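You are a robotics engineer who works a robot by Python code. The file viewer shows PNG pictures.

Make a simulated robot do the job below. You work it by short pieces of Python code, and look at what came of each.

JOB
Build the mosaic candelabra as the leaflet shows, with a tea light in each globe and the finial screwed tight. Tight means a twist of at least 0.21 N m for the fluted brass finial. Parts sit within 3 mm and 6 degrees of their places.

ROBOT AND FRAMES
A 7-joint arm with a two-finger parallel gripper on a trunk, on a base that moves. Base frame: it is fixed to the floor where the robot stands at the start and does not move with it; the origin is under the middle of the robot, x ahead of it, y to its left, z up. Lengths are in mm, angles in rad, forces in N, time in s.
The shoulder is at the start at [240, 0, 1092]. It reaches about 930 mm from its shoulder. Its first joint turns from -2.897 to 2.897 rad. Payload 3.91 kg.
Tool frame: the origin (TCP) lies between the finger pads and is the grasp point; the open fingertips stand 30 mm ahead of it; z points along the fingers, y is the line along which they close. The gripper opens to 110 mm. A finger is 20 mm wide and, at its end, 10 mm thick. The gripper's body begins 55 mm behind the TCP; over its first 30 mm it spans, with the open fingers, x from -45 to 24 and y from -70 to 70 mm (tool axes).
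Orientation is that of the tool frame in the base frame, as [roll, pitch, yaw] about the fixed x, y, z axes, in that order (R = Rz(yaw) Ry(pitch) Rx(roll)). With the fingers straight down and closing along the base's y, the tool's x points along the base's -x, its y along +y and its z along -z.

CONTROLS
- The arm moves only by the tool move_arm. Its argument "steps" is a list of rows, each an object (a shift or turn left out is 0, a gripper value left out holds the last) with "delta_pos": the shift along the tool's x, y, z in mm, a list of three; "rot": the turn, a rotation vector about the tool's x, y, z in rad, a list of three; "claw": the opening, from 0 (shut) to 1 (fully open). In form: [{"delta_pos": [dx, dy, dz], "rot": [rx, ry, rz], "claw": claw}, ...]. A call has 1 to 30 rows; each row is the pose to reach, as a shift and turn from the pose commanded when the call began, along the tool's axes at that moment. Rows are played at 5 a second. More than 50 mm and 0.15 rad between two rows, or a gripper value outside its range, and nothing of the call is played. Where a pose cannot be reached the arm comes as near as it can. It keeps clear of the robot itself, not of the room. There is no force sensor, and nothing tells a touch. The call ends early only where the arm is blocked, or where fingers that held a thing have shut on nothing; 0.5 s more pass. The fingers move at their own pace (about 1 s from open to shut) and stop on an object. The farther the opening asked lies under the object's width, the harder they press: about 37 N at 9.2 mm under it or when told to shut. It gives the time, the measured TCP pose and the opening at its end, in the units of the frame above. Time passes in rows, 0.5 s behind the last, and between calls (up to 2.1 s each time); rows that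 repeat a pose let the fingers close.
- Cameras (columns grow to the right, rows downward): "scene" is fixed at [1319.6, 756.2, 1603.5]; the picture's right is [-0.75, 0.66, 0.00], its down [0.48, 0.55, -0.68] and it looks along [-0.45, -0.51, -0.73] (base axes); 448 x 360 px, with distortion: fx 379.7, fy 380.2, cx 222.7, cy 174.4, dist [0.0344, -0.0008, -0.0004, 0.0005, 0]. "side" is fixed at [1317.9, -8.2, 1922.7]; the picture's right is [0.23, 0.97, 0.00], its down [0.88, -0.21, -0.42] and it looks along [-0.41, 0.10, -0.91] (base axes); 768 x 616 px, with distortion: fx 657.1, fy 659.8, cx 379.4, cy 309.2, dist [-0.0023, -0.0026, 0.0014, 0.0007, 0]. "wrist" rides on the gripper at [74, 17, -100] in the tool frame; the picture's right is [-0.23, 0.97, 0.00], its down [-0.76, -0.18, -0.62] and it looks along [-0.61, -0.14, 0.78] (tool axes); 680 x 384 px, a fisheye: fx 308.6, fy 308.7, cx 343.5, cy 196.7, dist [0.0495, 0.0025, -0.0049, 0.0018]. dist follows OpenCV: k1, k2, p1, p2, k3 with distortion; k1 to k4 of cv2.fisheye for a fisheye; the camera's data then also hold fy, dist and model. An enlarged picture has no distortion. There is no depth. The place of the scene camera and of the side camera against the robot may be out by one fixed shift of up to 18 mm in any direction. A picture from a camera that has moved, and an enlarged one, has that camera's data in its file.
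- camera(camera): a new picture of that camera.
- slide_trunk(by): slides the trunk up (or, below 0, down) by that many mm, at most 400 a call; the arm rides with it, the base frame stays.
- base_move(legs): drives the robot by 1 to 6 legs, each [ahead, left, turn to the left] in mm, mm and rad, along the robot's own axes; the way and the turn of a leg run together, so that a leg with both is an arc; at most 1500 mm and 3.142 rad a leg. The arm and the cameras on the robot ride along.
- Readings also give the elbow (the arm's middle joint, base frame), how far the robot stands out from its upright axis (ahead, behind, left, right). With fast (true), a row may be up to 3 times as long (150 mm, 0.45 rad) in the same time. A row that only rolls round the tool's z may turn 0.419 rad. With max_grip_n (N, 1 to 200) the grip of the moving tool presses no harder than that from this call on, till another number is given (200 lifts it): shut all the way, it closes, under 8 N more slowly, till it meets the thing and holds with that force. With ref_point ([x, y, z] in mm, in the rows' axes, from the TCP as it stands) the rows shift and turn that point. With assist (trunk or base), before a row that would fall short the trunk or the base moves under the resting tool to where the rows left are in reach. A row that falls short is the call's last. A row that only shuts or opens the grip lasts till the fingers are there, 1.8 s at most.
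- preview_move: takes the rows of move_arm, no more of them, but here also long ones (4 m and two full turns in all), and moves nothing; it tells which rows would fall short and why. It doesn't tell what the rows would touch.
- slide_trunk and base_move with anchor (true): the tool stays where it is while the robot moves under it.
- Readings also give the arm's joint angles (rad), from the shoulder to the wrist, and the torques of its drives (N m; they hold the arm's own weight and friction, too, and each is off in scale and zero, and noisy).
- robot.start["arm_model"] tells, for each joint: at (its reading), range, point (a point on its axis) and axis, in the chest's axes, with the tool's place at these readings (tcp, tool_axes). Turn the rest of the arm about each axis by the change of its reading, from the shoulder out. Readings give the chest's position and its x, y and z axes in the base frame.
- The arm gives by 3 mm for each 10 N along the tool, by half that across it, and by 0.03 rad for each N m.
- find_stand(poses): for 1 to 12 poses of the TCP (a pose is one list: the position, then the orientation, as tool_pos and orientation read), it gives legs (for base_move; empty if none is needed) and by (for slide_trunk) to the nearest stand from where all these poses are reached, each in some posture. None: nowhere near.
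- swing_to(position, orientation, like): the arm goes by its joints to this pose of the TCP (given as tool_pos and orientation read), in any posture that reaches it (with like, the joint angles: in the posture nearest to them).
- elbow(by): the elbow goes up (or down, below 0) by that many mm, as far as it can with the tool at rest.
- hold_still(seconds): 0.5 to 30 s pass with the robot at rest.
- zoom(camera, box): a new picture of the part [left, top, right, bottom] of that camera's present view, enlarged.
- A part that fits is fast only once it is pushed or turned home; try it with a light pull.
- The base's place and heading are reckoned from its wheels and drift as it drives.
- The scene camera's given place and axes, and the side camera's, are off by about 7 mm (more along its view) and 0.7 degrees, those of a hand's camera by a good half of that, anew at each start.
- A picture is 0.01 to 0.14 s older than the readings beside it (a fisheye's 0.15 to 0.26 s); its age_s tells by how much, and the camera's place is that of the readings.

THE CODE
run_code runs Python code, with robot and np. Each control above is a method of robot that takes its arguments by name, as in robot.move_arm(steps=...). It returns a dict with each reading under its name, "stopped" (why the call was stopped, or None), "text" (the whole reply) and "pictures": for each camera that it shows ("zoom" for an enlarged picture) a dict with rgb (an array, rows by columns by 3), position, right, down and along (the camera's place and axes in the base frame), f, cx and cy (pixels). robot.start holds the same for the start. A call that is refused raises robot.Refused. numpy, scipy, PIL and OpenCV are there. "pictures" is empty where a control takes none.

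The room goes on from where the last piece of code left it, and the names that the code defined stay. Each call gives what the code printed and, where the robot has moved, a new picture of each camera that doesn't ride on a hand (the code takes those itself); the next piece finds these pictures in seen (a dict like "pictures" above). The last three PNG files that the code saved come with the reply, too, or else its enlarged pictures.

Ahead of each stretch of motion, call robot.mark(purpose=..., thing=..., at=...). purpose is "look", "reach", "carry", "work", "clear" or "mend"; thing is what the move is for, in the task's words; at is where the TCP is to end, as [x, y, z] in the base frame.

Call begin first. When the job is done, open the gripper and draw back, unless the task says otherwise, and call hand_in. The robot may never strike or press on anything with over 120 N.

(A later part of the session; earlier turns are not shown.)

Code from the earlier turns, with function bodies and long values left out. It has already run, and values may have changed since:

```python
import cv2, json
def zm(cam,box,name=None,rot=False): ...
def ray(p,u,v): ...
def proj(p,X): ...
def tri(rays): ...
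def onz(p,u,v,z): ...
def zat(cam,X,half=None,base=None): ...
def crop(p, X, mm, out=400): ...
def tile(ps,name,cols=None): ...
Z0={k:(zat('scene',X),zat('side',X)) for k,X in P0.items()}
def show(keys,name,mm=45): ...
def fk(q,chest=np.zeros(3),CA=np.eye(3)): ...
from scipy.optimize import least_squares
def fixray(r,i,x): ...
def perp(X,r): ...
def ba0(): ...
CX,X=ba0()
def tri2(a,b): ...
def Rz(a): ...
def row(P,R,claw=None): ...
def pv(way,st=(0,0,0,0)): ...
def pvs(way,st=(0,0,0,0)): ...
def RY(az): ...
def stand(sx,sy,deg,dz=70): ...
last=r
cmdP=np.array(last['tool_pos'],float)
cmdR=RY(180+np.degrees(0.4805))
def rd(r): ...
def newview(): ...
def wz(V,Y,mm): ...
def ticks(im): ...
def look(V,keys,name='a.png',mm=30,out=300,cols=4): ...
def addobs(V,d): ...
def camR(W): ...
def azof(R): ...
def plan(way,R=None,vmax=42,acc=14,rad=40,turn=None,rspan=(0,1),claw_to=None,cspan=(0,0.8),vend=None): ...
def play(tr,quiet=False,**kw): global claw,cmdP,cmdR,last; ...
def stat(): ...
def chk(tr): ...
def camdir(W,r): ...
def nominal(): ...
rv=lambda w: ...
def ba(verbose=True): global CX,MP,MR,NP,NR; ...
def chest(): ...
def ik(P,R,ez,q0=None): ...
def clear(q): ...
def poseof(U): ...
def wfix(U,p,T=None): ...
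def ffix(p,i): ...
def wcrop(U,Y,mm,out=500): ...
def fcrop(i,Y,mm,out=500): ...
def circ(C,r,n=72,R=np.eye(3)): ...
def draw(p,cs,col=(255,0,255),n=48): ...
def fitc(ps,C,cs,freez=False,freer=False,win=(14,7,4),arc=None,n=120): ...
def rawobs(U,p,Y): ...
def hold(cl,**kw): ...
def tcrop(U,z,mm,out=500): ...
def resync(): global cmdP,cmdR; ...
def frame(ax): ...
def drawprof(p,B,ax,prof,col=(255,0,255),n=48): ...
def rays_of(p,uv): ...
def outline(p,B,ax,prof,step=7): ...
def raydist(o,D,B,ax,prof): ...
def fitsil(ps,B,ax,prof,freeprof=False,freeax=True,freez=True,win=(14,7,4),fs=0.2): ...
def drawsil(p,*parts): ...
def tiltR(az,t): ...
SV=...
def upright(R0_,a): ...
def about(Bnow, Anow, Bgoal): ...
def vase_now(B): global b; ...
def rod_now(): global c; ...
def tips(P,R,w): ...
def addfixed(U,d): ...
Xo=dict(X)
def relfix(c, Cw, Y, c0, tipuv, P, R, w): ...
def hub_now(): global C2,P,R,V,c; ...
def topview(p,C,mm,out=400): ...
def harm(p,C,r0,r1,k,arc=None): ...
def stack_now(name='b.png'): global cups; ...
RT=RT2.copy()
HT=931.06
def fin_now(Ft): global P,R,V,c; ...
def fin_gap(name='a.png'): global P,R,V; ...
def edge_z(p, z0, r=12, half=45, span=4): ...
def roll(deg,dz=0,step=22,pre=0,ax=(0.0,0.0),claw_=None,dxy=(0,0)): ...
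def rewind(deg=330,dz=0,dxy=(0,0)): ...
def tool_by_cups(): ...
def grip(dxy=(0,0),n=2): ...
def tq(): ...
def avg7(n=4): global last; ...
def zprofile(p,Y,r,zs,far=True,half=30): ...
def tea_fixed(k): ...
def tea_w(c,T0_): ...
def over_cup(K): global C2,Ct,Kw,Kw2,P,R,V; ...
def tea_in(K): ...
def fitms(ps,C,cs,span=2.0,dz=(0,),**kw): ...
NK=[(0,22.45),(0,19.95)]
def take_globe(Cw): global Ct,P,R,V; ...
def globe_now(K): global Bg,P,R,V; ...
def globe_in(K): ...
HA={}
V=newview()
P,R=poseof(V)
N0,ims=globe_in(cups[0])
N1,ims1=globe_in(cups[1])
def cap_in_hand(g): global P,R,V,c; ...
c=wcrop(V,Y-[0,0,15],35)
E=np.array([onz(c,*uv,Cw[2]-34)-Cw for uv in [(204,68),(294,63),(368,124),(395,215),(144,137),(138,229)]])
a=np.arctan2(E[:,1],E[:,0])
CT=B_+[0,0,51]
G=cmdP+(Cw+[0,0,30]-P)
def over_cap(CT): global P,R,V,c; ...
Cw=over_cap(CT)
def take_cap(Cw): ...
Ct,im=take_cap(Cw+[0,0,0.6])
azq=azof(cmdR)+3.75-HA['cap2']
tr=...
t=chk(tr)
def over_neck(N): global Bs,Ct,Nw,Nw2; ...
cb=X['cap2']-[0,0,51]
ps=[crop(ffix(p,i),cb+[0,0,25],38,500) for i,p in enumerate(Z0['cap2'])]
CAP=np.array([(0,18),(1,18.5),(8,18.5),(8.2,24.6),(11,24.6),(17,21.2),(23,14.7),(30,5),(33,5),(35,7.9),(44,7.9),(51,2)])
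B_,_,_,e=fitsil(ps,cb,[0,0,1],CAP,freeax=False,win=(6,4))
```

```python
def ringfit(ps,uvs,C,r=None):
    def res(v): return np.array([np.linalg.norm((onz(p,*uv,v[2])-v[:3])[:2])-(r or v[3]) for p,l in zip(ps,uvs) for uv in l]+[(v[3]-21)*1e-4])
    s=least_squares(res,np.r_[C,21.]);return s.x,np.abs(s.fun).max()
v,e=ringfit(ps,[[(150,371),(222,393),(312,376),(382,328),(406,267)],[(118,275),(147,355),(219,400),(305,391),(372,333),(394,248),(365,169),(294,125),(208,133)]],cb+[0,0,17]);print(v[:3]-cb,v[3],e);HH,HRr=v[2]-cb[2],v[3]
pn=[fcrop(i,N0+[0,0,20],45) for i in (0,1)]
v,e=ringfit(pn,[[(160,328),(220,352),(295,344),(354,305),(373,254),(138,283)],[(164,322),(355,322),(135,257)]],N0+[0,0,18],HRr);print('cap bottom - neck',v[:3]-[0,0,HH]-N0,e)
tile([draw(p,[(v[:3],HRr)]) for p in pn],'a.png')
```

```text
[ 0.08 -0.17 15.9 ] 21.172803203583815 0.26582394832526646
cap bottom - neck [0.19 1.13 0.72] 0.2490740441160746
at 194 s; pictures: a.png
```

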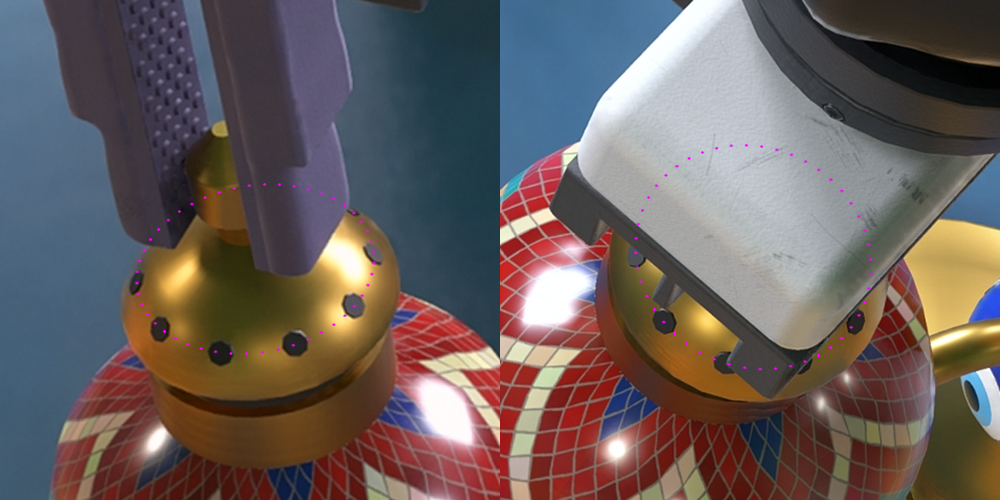

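```python
def holes(p,Cc):
    im=p['rgb'].astype(float);m=((im[...,2]>0.72*im[...,0])&(im[...,0]>0.75*im[...,2])).astype(np.uint8);m=cv2.morphologyEx(m,cv2.MORPH_OPEN,np.ones((3,3)))
    n,lab,st,ce=cv2.connectedComponentsWithStats(m);s=p['f']/((Cc-p['position'])@p['along']);o=[]
    for i in range(1,n):
        E=onz(p,*ce[i],Cc[2])-Cc
        if 6<st[i,4]/s**2<18 and abs(np.hypot(*E[:2])-HRr)<3.5 and st[i,4]>0.6*st[i,2]*st[i,3]:o.append(tuple(ce[i]))
    return o
def cap_at(N,h,name='a.png'):
    pn=[fcrop(i,N+[0,0,20],45) for i in (0,1)];Cc=N+[0,0,h+HH];uv=[holes(p,Cc) for p in pn]
    v,e=ringfit(pn,uv,Cc,HRr);print([len(u) for u in uv],'cap bottom - neck',v[:3]-[0,0,HH]-N,round(e,2))
    tile([draw(p,[(v[:3],HRr),(N-[0,0,14],22.45)]) for p in pn],name);return v[:3]-[0,0,HH]-N
robot.mark(purpose='carry',thing='brass cap',at=(cmdP-[0,0,8]).tolist())
play([(cmdP+[-0.2,-1.0,-d],cmdR,None) for d in (0.8,3,5.6,7.4,8.2)])
cap_at(N0,-7)
```

```text
t 195.5 cmd [1090.86  253.12 1083.46] az 32.5 err [ 0.64 -0.82  0.94] rot(mrad) [ 4.72  3.   -3.  ] grip 14.2 
  q [-0.644, 1.855, 1.552, 1.461, 1.293, 1.623, -0.911] tau [0.16, 23.51, -10.69, -2.28, 0.18, 0.22, 0.21] elbow [741.9, 338.0, 1260.8] chest [473.6, -0.7, 1158.8]
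[4, 0] cap bottom - neck [3.93 8.08 2.73] 0.08
at 196 s; pictures: scene, side, a.png
```

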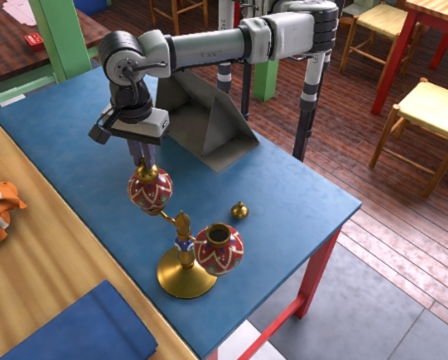

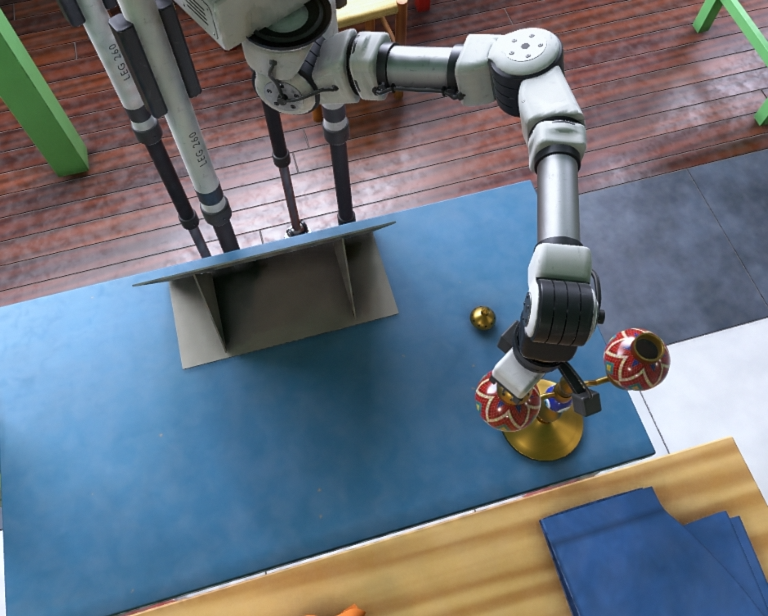

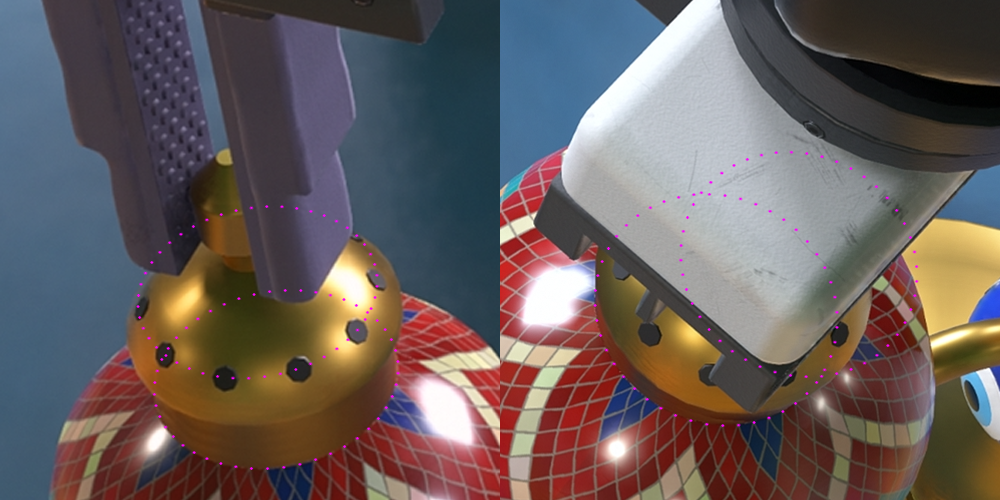

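```python
pn=[fcrop(i,N0+[0,0,20],45) for i in (0,1)]
v,e=ringfit(pn,[[(165,353),(225,378),(299,369),(357,331),(376,279),(142,308)],[(149,334),(339,334)]],N0+[0,0,9],HRr);print('cap bottom - neck',v[:3]-[0,0,HH]-N0,e)
# spigot height from the stored low view
p=SV['cap2'];c1=np.r_[Xo['cap1'][:2],759.5]+[-1.5,0.3,0]
B_,_,_,e=fitsil([p],c1,[0,0,1],[(8,25),(10,25),(16,21.3),(23,14.5),(30,5),(33,5),(35,8),(44,8),(51,2)],freeax=False,win=(14,8,4));print(B_-c1,e)
tile([draw(p,[(B_,19),(B_+[0,0,8],25),(B_+[0,0,15.9],21.2),(B_+[0,0,51],2),(B_+[0,0,44],8)])[::-1,::-1]],'a.png')
```

```text
cap bottom - neck [-0.1  -0.02 -7.11] 0.12574256444766974
[1.04 1.63 0.19] 0.056
at 196 s; pictures: a.png
```

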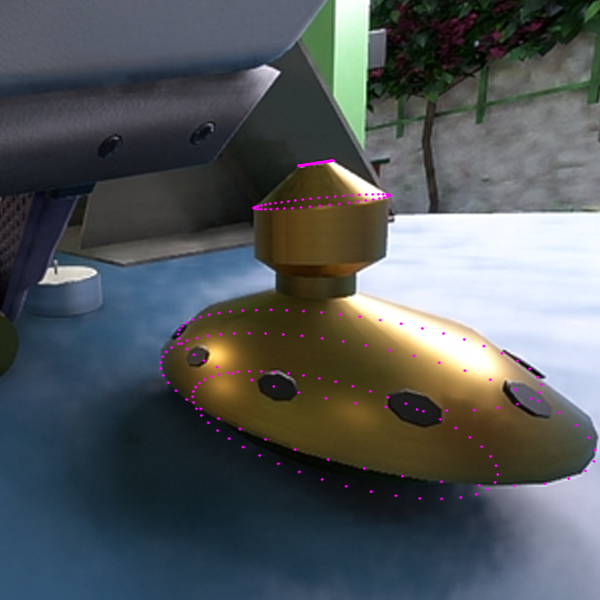

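```python
P_=cmdP-[0,0,1.2]
play([(P_,cmdR,None),(P_,cmdR,0.30)])
if last['grip_width']<26: hold(0.30)
CT=X['cap1']
robot.mark(purpose='reach',thing='second brass cap',at=(CT+[0,0,9.5]).tolist())
tr=plan([cmdP+[0,0,45],(905,303,1095),CT+[0,0,125],CT+[0,0,38]],RY(24),rad=[22,110,60],rspan=(0.2,0.85))
t=chk(tr);assert t.startswith('every'),t
for P_,R_,_ in tr[3:]:
    cam=P_+R_@[90,20,-80]
    for N in (N0,N1,np.r_[RT[:2],955]):
        assert cam[2]>N[2]+60 or np.linalg.norm((cam-N)[:2])>95,(P_,cam)
        assert P_[2]-30>N[2]+50 or np.linalg.norm((P_-N)[:2])>90,P_
play(tr)
Cw=over_cap(CT)
def cap_done(N,name):
    pn=[fcrop(i,N+[0,0,20],45) for i in (0,1)];Tp,_,e=fitms(pn,N+[0,0,43],[(0,2.03),(-7,8)],span=1.4,dz=(-1,0,1),freez=True);print('tip - neck',Tp-N,e);return cap_at(N,-8,name)
cap_done(N0,'b.png')
```

```text
t 196.4 cmd [1090.86  253.12 1082.26] az 32.5 err [ 0.64 -0.32  0.84] rot(mrad) [ 4.72  3.   -3.  ] grip 33.5 
  q [-0.644, 1.854, 1.553, 1.461, 1.295, 1.621, -0.913] tau [1.5, 23.3, -10.71, -2.18, 0.17, 0.29, 0.18] elbow [745.6, 342.7, 1261.8] chest [473.5, -0.7, 1158.8]
t 199.7 cmd [871.81 312.3  847.96] az 24.0 err [ 2.89  0.3  -0.26] rot(mrad) [-0.13 -1.15  5.12] grip 33.5 
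  q [-1.255, 1.553, 1.854, 2.084, 1.728, 1.335, -0.792] tau [1.35, 19.18, -10.13, -0.54, 0.12, 0.28, 0.22] elbow [536.8, 404.5, 1146.7] chest [473.4, -0.7, 1158.3]
tip [-0.59  1.08  0.  ] 0.0 in tool [-1.84 -1.36 37.7 ] pose-cmd [ 1.64  0.59 -0.3 ]
tip - neck [-0.32 -0.05 43.13] 0.89
[4, 6] cap bottom - neck [-0.35 -0.11 -7.46] 0.17
at 200 s; pictures: scene, side, w.png, a.png, b.png
```

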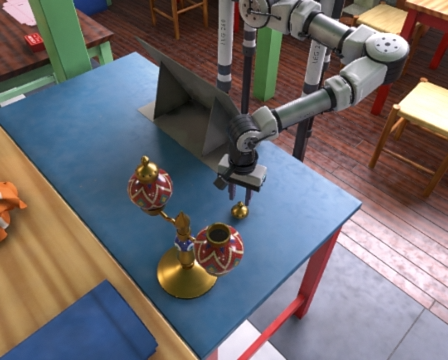

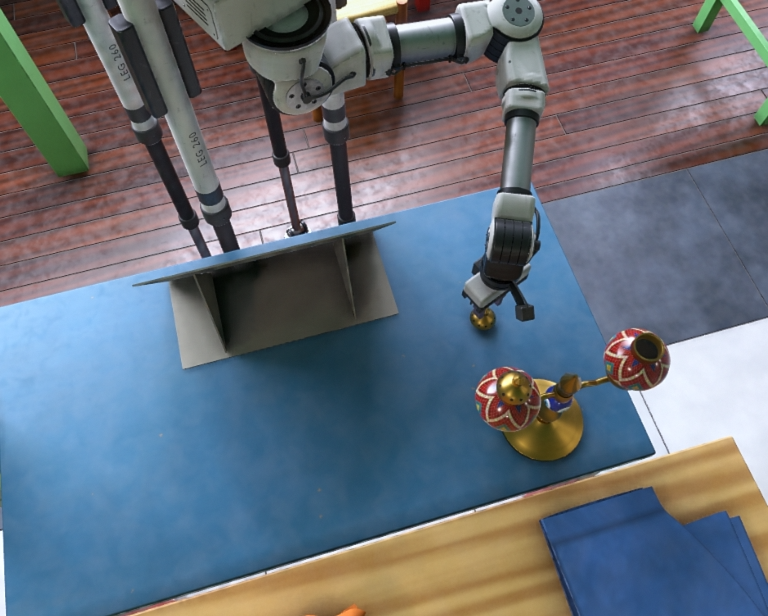

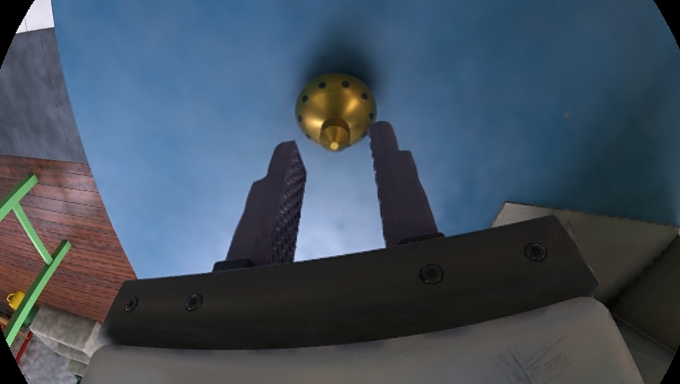

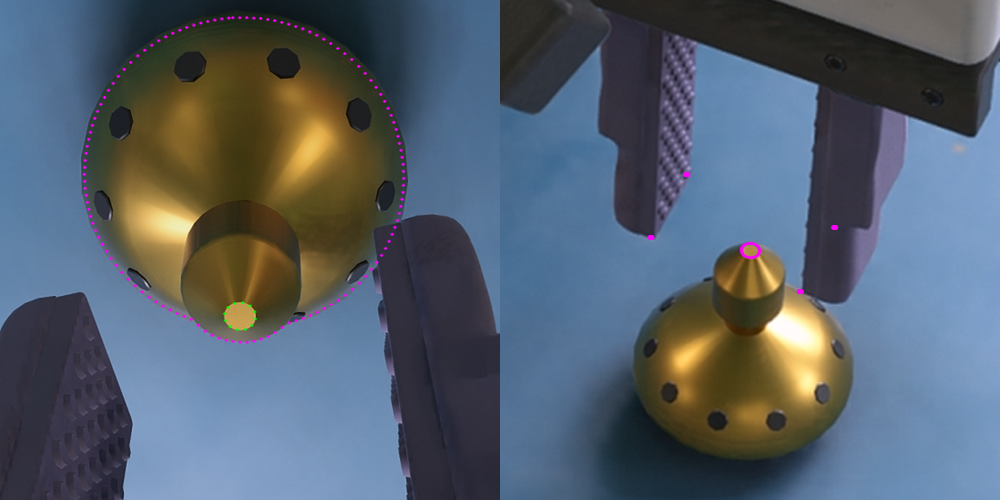

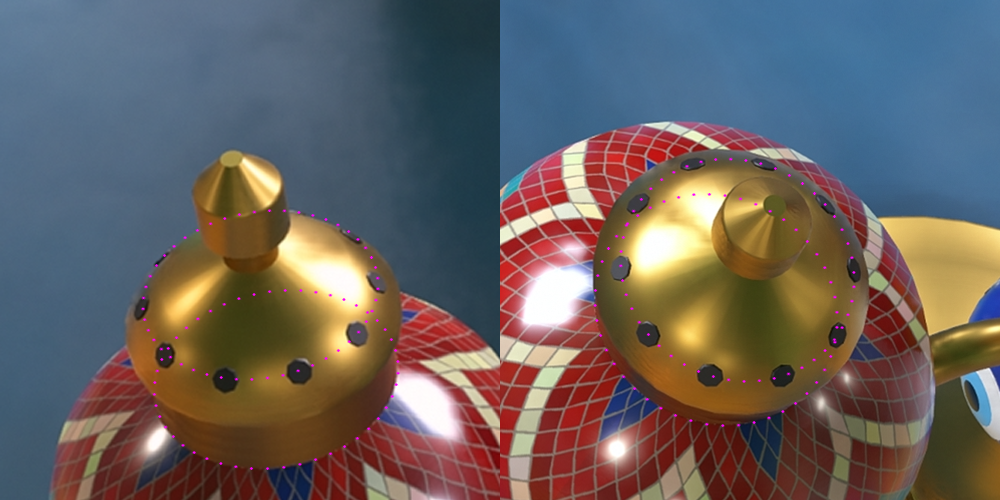

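```python
CAP=np.array([(0,16.5),(2,18.5),(8,18.5),(8.1,25),(10.5,25),(16.5,21.6),(23,15),(30,5),(33,5),(35,8),(44,8),(51,2)])
Ct,im=take_cap(Cw+[0,0,0.5]);tile([im],'b.png');assert np.linalg.norm(Ct-[0,0,9.5])<3.5
azq=azof(cmdR)+3.75-HA['cap1']
robot.mark(purpose='carry',thing='second brass cap',at=(N1+[0,0,52]).tolist())
tr=plan([cmdP+[0,0,150],(975,420,1120),N1+[0,0,51+Ct[2]+14]-RY(azq)@[Ct[0],Ct[1],0]+[-0.7,-0.4,0]],RY(azq),rad=[80,60],acc=7,vmax=36,rspan=(0.2,0.9))
t=chk(tr);assert t.startswith('every'),t
for P_,R_,_ in tr:
    cam=P_+R_@[90,20,-80]
    for N in (N0,N1,np.r_[RT[:2],955]): assert cam[2]>N[2]+60 or np.linalg.norm((cam-N)[:2])>85,(P_,cam)
    if np.linalg.norm((P_-N1)[:2])<80: assert P_[2]-61>N1[2]+6,P_
play(tr)
d=over_neck(N1)
```

```text
t 202.2 cmd [869.59 312.79 820.26] az 24.0 err [0.51 0.11 0.84] rot(mrad) [-0.13 -1.15  5.12] grip 14.3 
  q [-1.255, 1.518, 1.909, 2.065, 1.784, 1.3, -0.792] tau [1.66, 18.21, -10.65, -0.51, 0.16, 0.27, 0.26] elbow [537.5, 407.5, 1129.4] chest [473.5, -0.7, 1158.3]
cap tip in tool [1.6  0.47 8.85] 0.062 [ 1.71 -0.04  8.85] 0.01
t 206.3 cmd [1073.68  461.49 1104.98] az 32.9 err [ 0.82 -0.39  0.02] rot(mrad) [-1.04  0.52 -2.39] grip 14.3 
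  q [-0.67, 1.82, 1.576, 0.915, 1.368, 1.719, -0.349] tau [2.61, 28.39, -7.29, -2.11, 0.19, 0.33, 0.22] elbow [734.3, 349.5, 1249.2] chest [473.8, -1.3, 1162.6]
cap tip in tool [1.86 0.53 8.63] 0.053 [ 1.89 -0.    8.63] 0.18
wrist: neck-bottom [ -0.44   0.25 -14.26] 0.25
scene: neck-bottom [ -0.79  -0.19 -14.26] 0.063
at 206 s; pictures: scene, side, b.png, w.png, a.png
```

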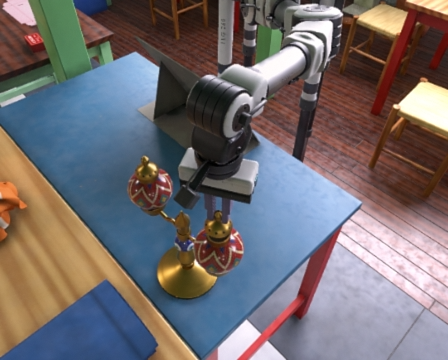

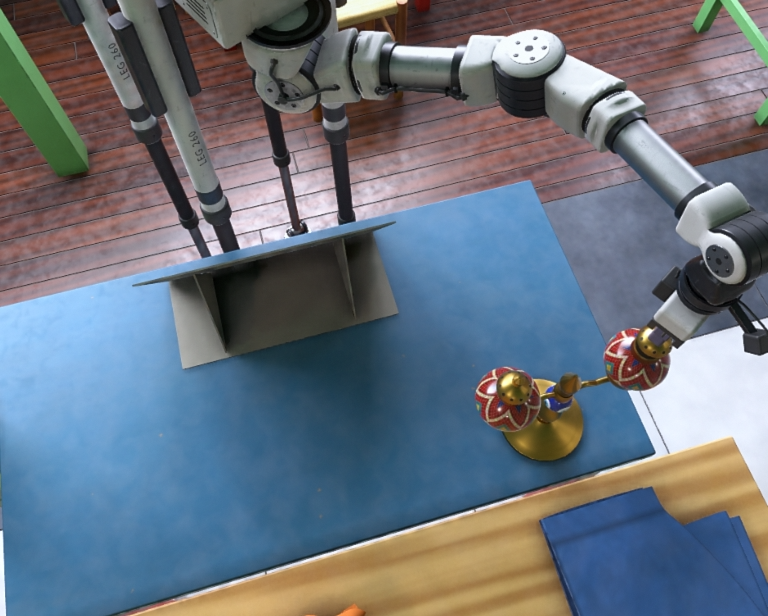

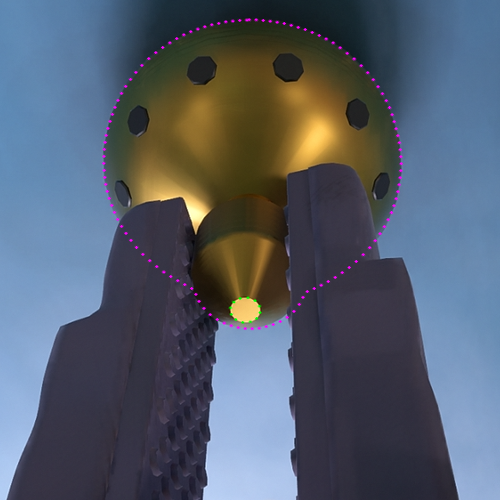

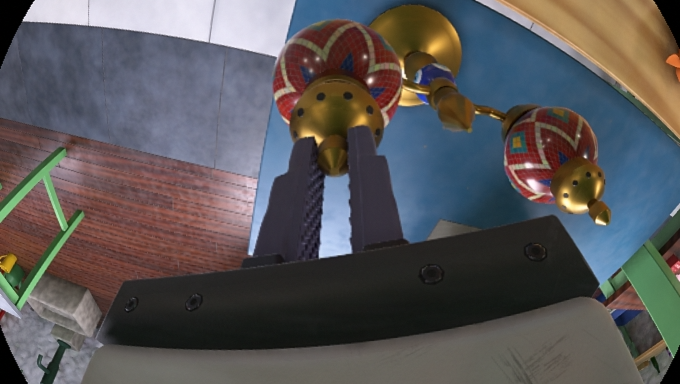

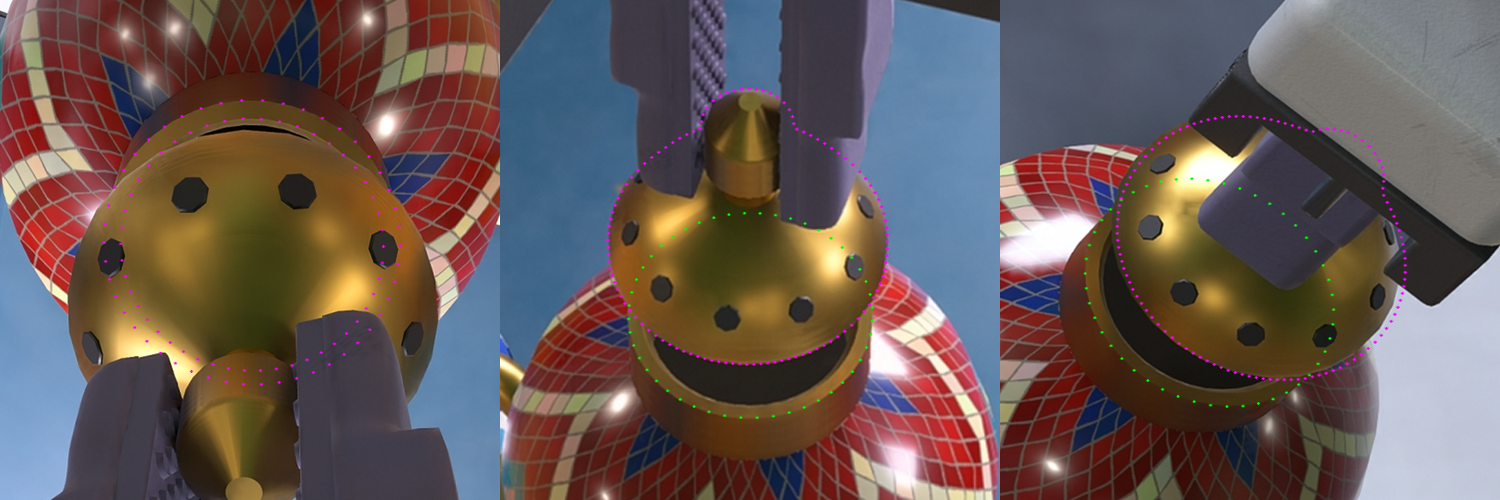

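```python
o=cap_at(N1,14.3);assert np.linalg.norm(o-[0.6,0,14.3])<1.5
play(plan([cmdP+[-0.45,0,-22.3]],acc=6,vend=1.6,vmax=8))
cap_at(N1,-7.5)
```

```text
[5, 5] cap bottom - neck [-0.05 -0.14 13.61] 0.3
t 207.8 cmd [1073.23  461.49 1082.68] az 32.9 err [ 0.97 -1.59  0.02] rot(mrad) [-0.5  -0.32 -2.39] grip 14.3 
  q [-0.688, 1.792, 1.587, 0.951, 1.381, 1.688, -0.365] tau [1.91, 26.0, -6.86, -2.21, 0.09, 0.44, 0.16] elbow [732.5, 355.3, 1241.3] chest [473.6, -1.5, 1162.7]
[4, 5] cap bottom - neck [-1.06 -0.14 -7.8 ] 0.21
at 208 s; pictures: scene, side, a.png
```

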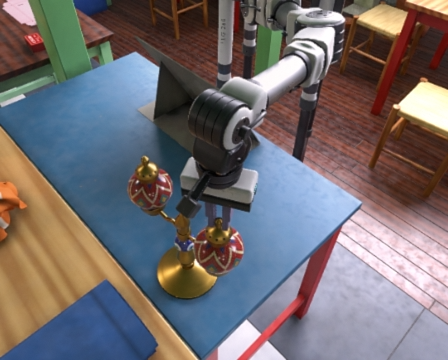

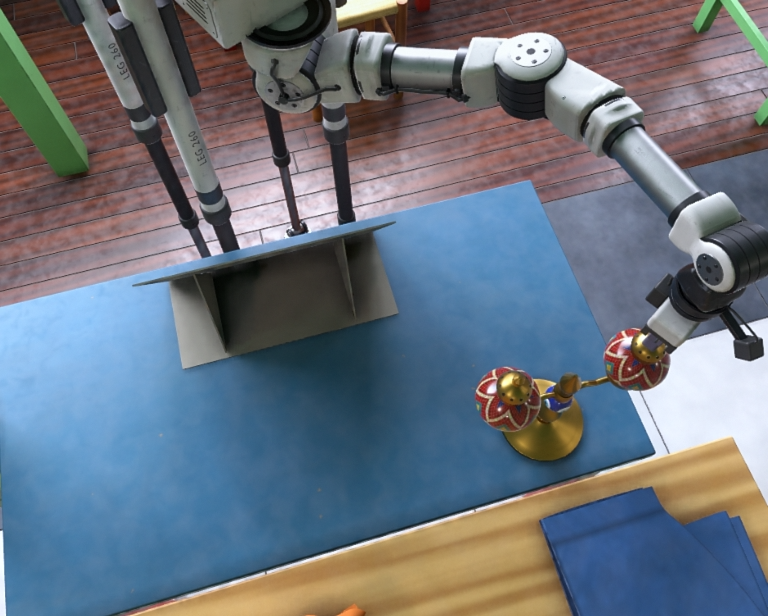

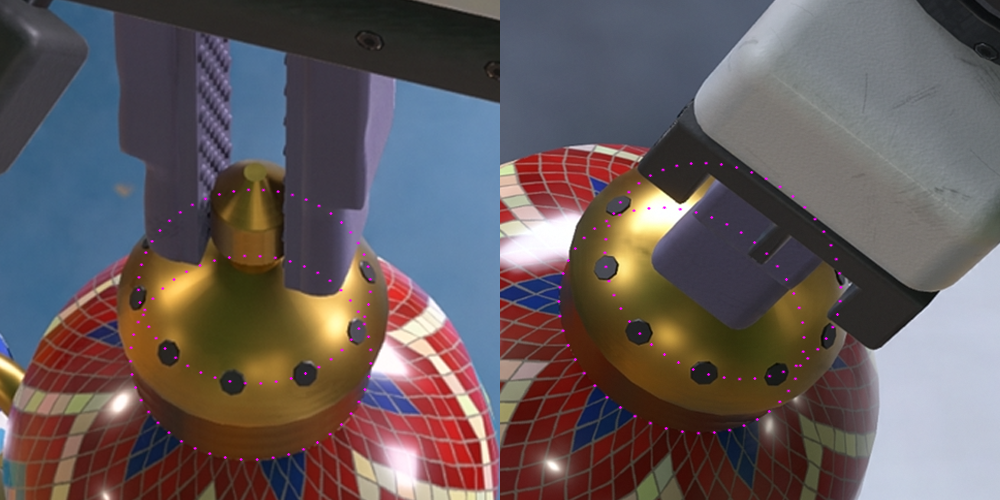

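```python
P_=cmdP+[1.1,0.1,0]
play([(P_,cmdR,None),(P_,cmdR,None),(P_,cmdR,0.45)])
if last['grip_width']<30: hold(0.45)
END=np.array([860,500,1110.])
robot.mark(purpose='clear',thing='mosaic candelabra',at=END.tolist())
tr=plan([cmdP+[0,0,45],END],rad=25,claw_to=1.0,cspan=(0.25,0.9))
t=chk(tr);assert t.startswith('every'),t
print([t_[0].round().tolist() for t_ in tr])
play(tr)
cap_done(N0,'b.png');cap_done(N1,'b.png')
pn=[fcrop(i,RT+[0,0,40],40) for i in (0,1)];Tp,_,e=fitms(pn,np.r_[RT[:2],HT+66],[(0,2.05)],span=1.4,dz=(-1,0,1),freez=True);print('finial tip',Tp-np.r_[RT[:2],HT],e)
M=np.r_[RT[:2],930];tile([fcrop(i,M,190,700) for i in (0,1)],'a.png')
```

```text
t 208.9 cmd [1074.33  461.59 1082.68] az 32.9 err [ 0.97  0.01 -0.58] rot(mrad) [ 0.8   1.7  -2.39] grip 49.1 
  q [-0.684, 1.791, 1.588, 0.948, 1.381, 1.686, -0.365] tau [1.5, 27.73, -8.18, -1.88, 0.05, 0.22, 0.15] elbow [732.5, 356.8, 1238.5] chest [473.8, -1.3, 1162.5]
[[1074.0, 462.0, 1090.0], [1073.0, 462.0, 1111.0], [1046.0, 467.0, 1125.0], [1005.0, 474.0, 1122.0], [964.0, 481.0, 1119.0], [923.0, 489.0, 1115.0], [888.0, 495.0, 1112.0], [867.0, 499.0, 1111.0], [860.0, 500.0, 1110.0]]
t 211.2 cmd [ 860.  500. 1110.] az 32.9 err [ 2.1 -2.7  1.6] rot(mrad) [ 0.5   0.32 -1.39] grip 108.2 
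  q [-1.309, 1.834, 1.44, 1.543, 1.311, 1.705, -0.363] tau [2.0, 22.64, -10.89, -2.01, 0.2, 0.22, 0.19] elbow [523.8, 388.5, 1259.3] chest [472.8, -0.7, 1159.9]
tip - neck [-0.33 -0.04 43.13] 0.77
[4, 6] cap bottom - neck [-0.36 -0.12 -7.48] 0.15
tip - neck [ 0.16  0.39 43.15] 0.62
[5, 6] cap bottom - neck [ 0.06  0.34 -7.8 ] 0.26
finial tip [-0.2   0.09 65.98] 0.54
at 211 s; pictures: scene, side, b.png, a.png
```

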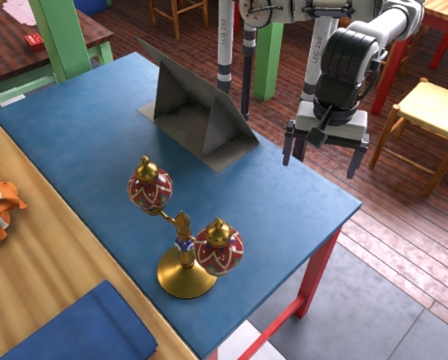

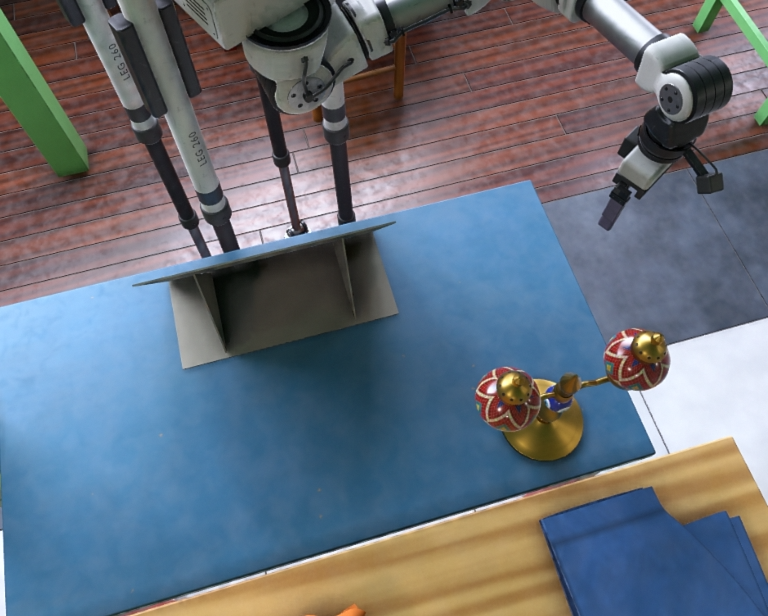

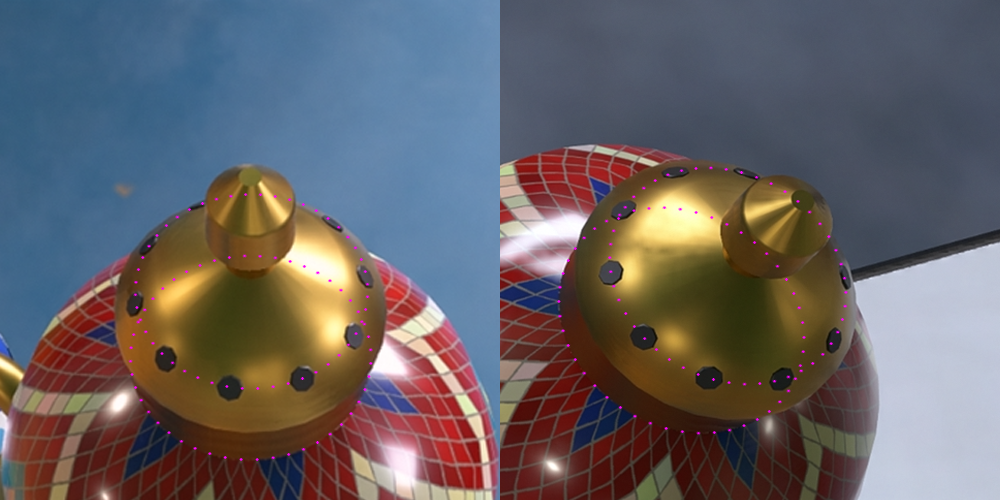

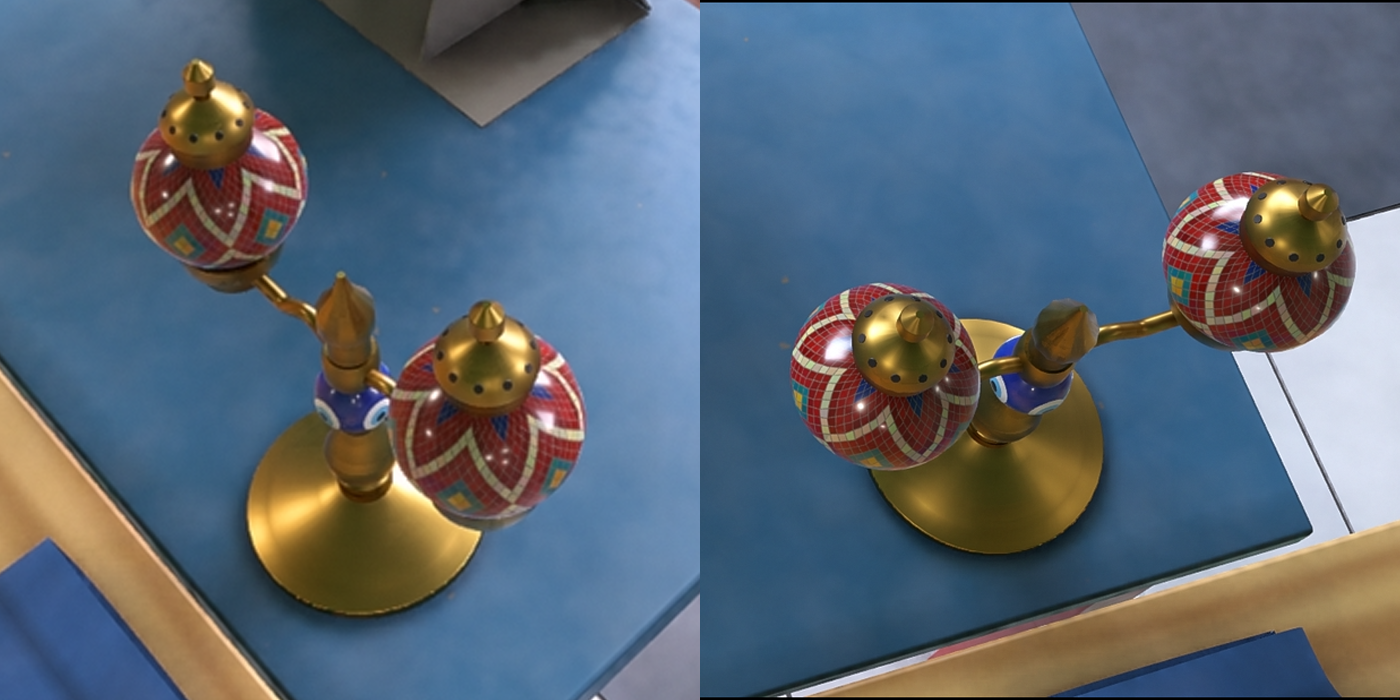

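```python
Fc=np.r_[Tp[:2],HT+37];p=fcrop(1,Fc,30);a0=np.degrees(np.arctan2(*(p['position']-Fc)[1::-1]))
print('corner angle now',harm(p,Fc,14,17.5,12,(a0+180,75)),'expected from the last grip',(-34-90+15)%30)
tile([topview(p,Fc,25,500)],'a.png')
```

```text
corner angle now (np.float64(11.200647334982222), np.float64(0.2961263644713094)) expected from the last grip 11
at 211 s; pictures: a.png
```

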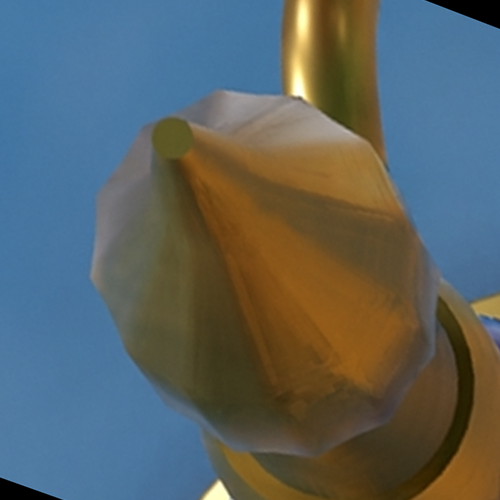

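Request:
hand_in()

```text
Handed in.
```

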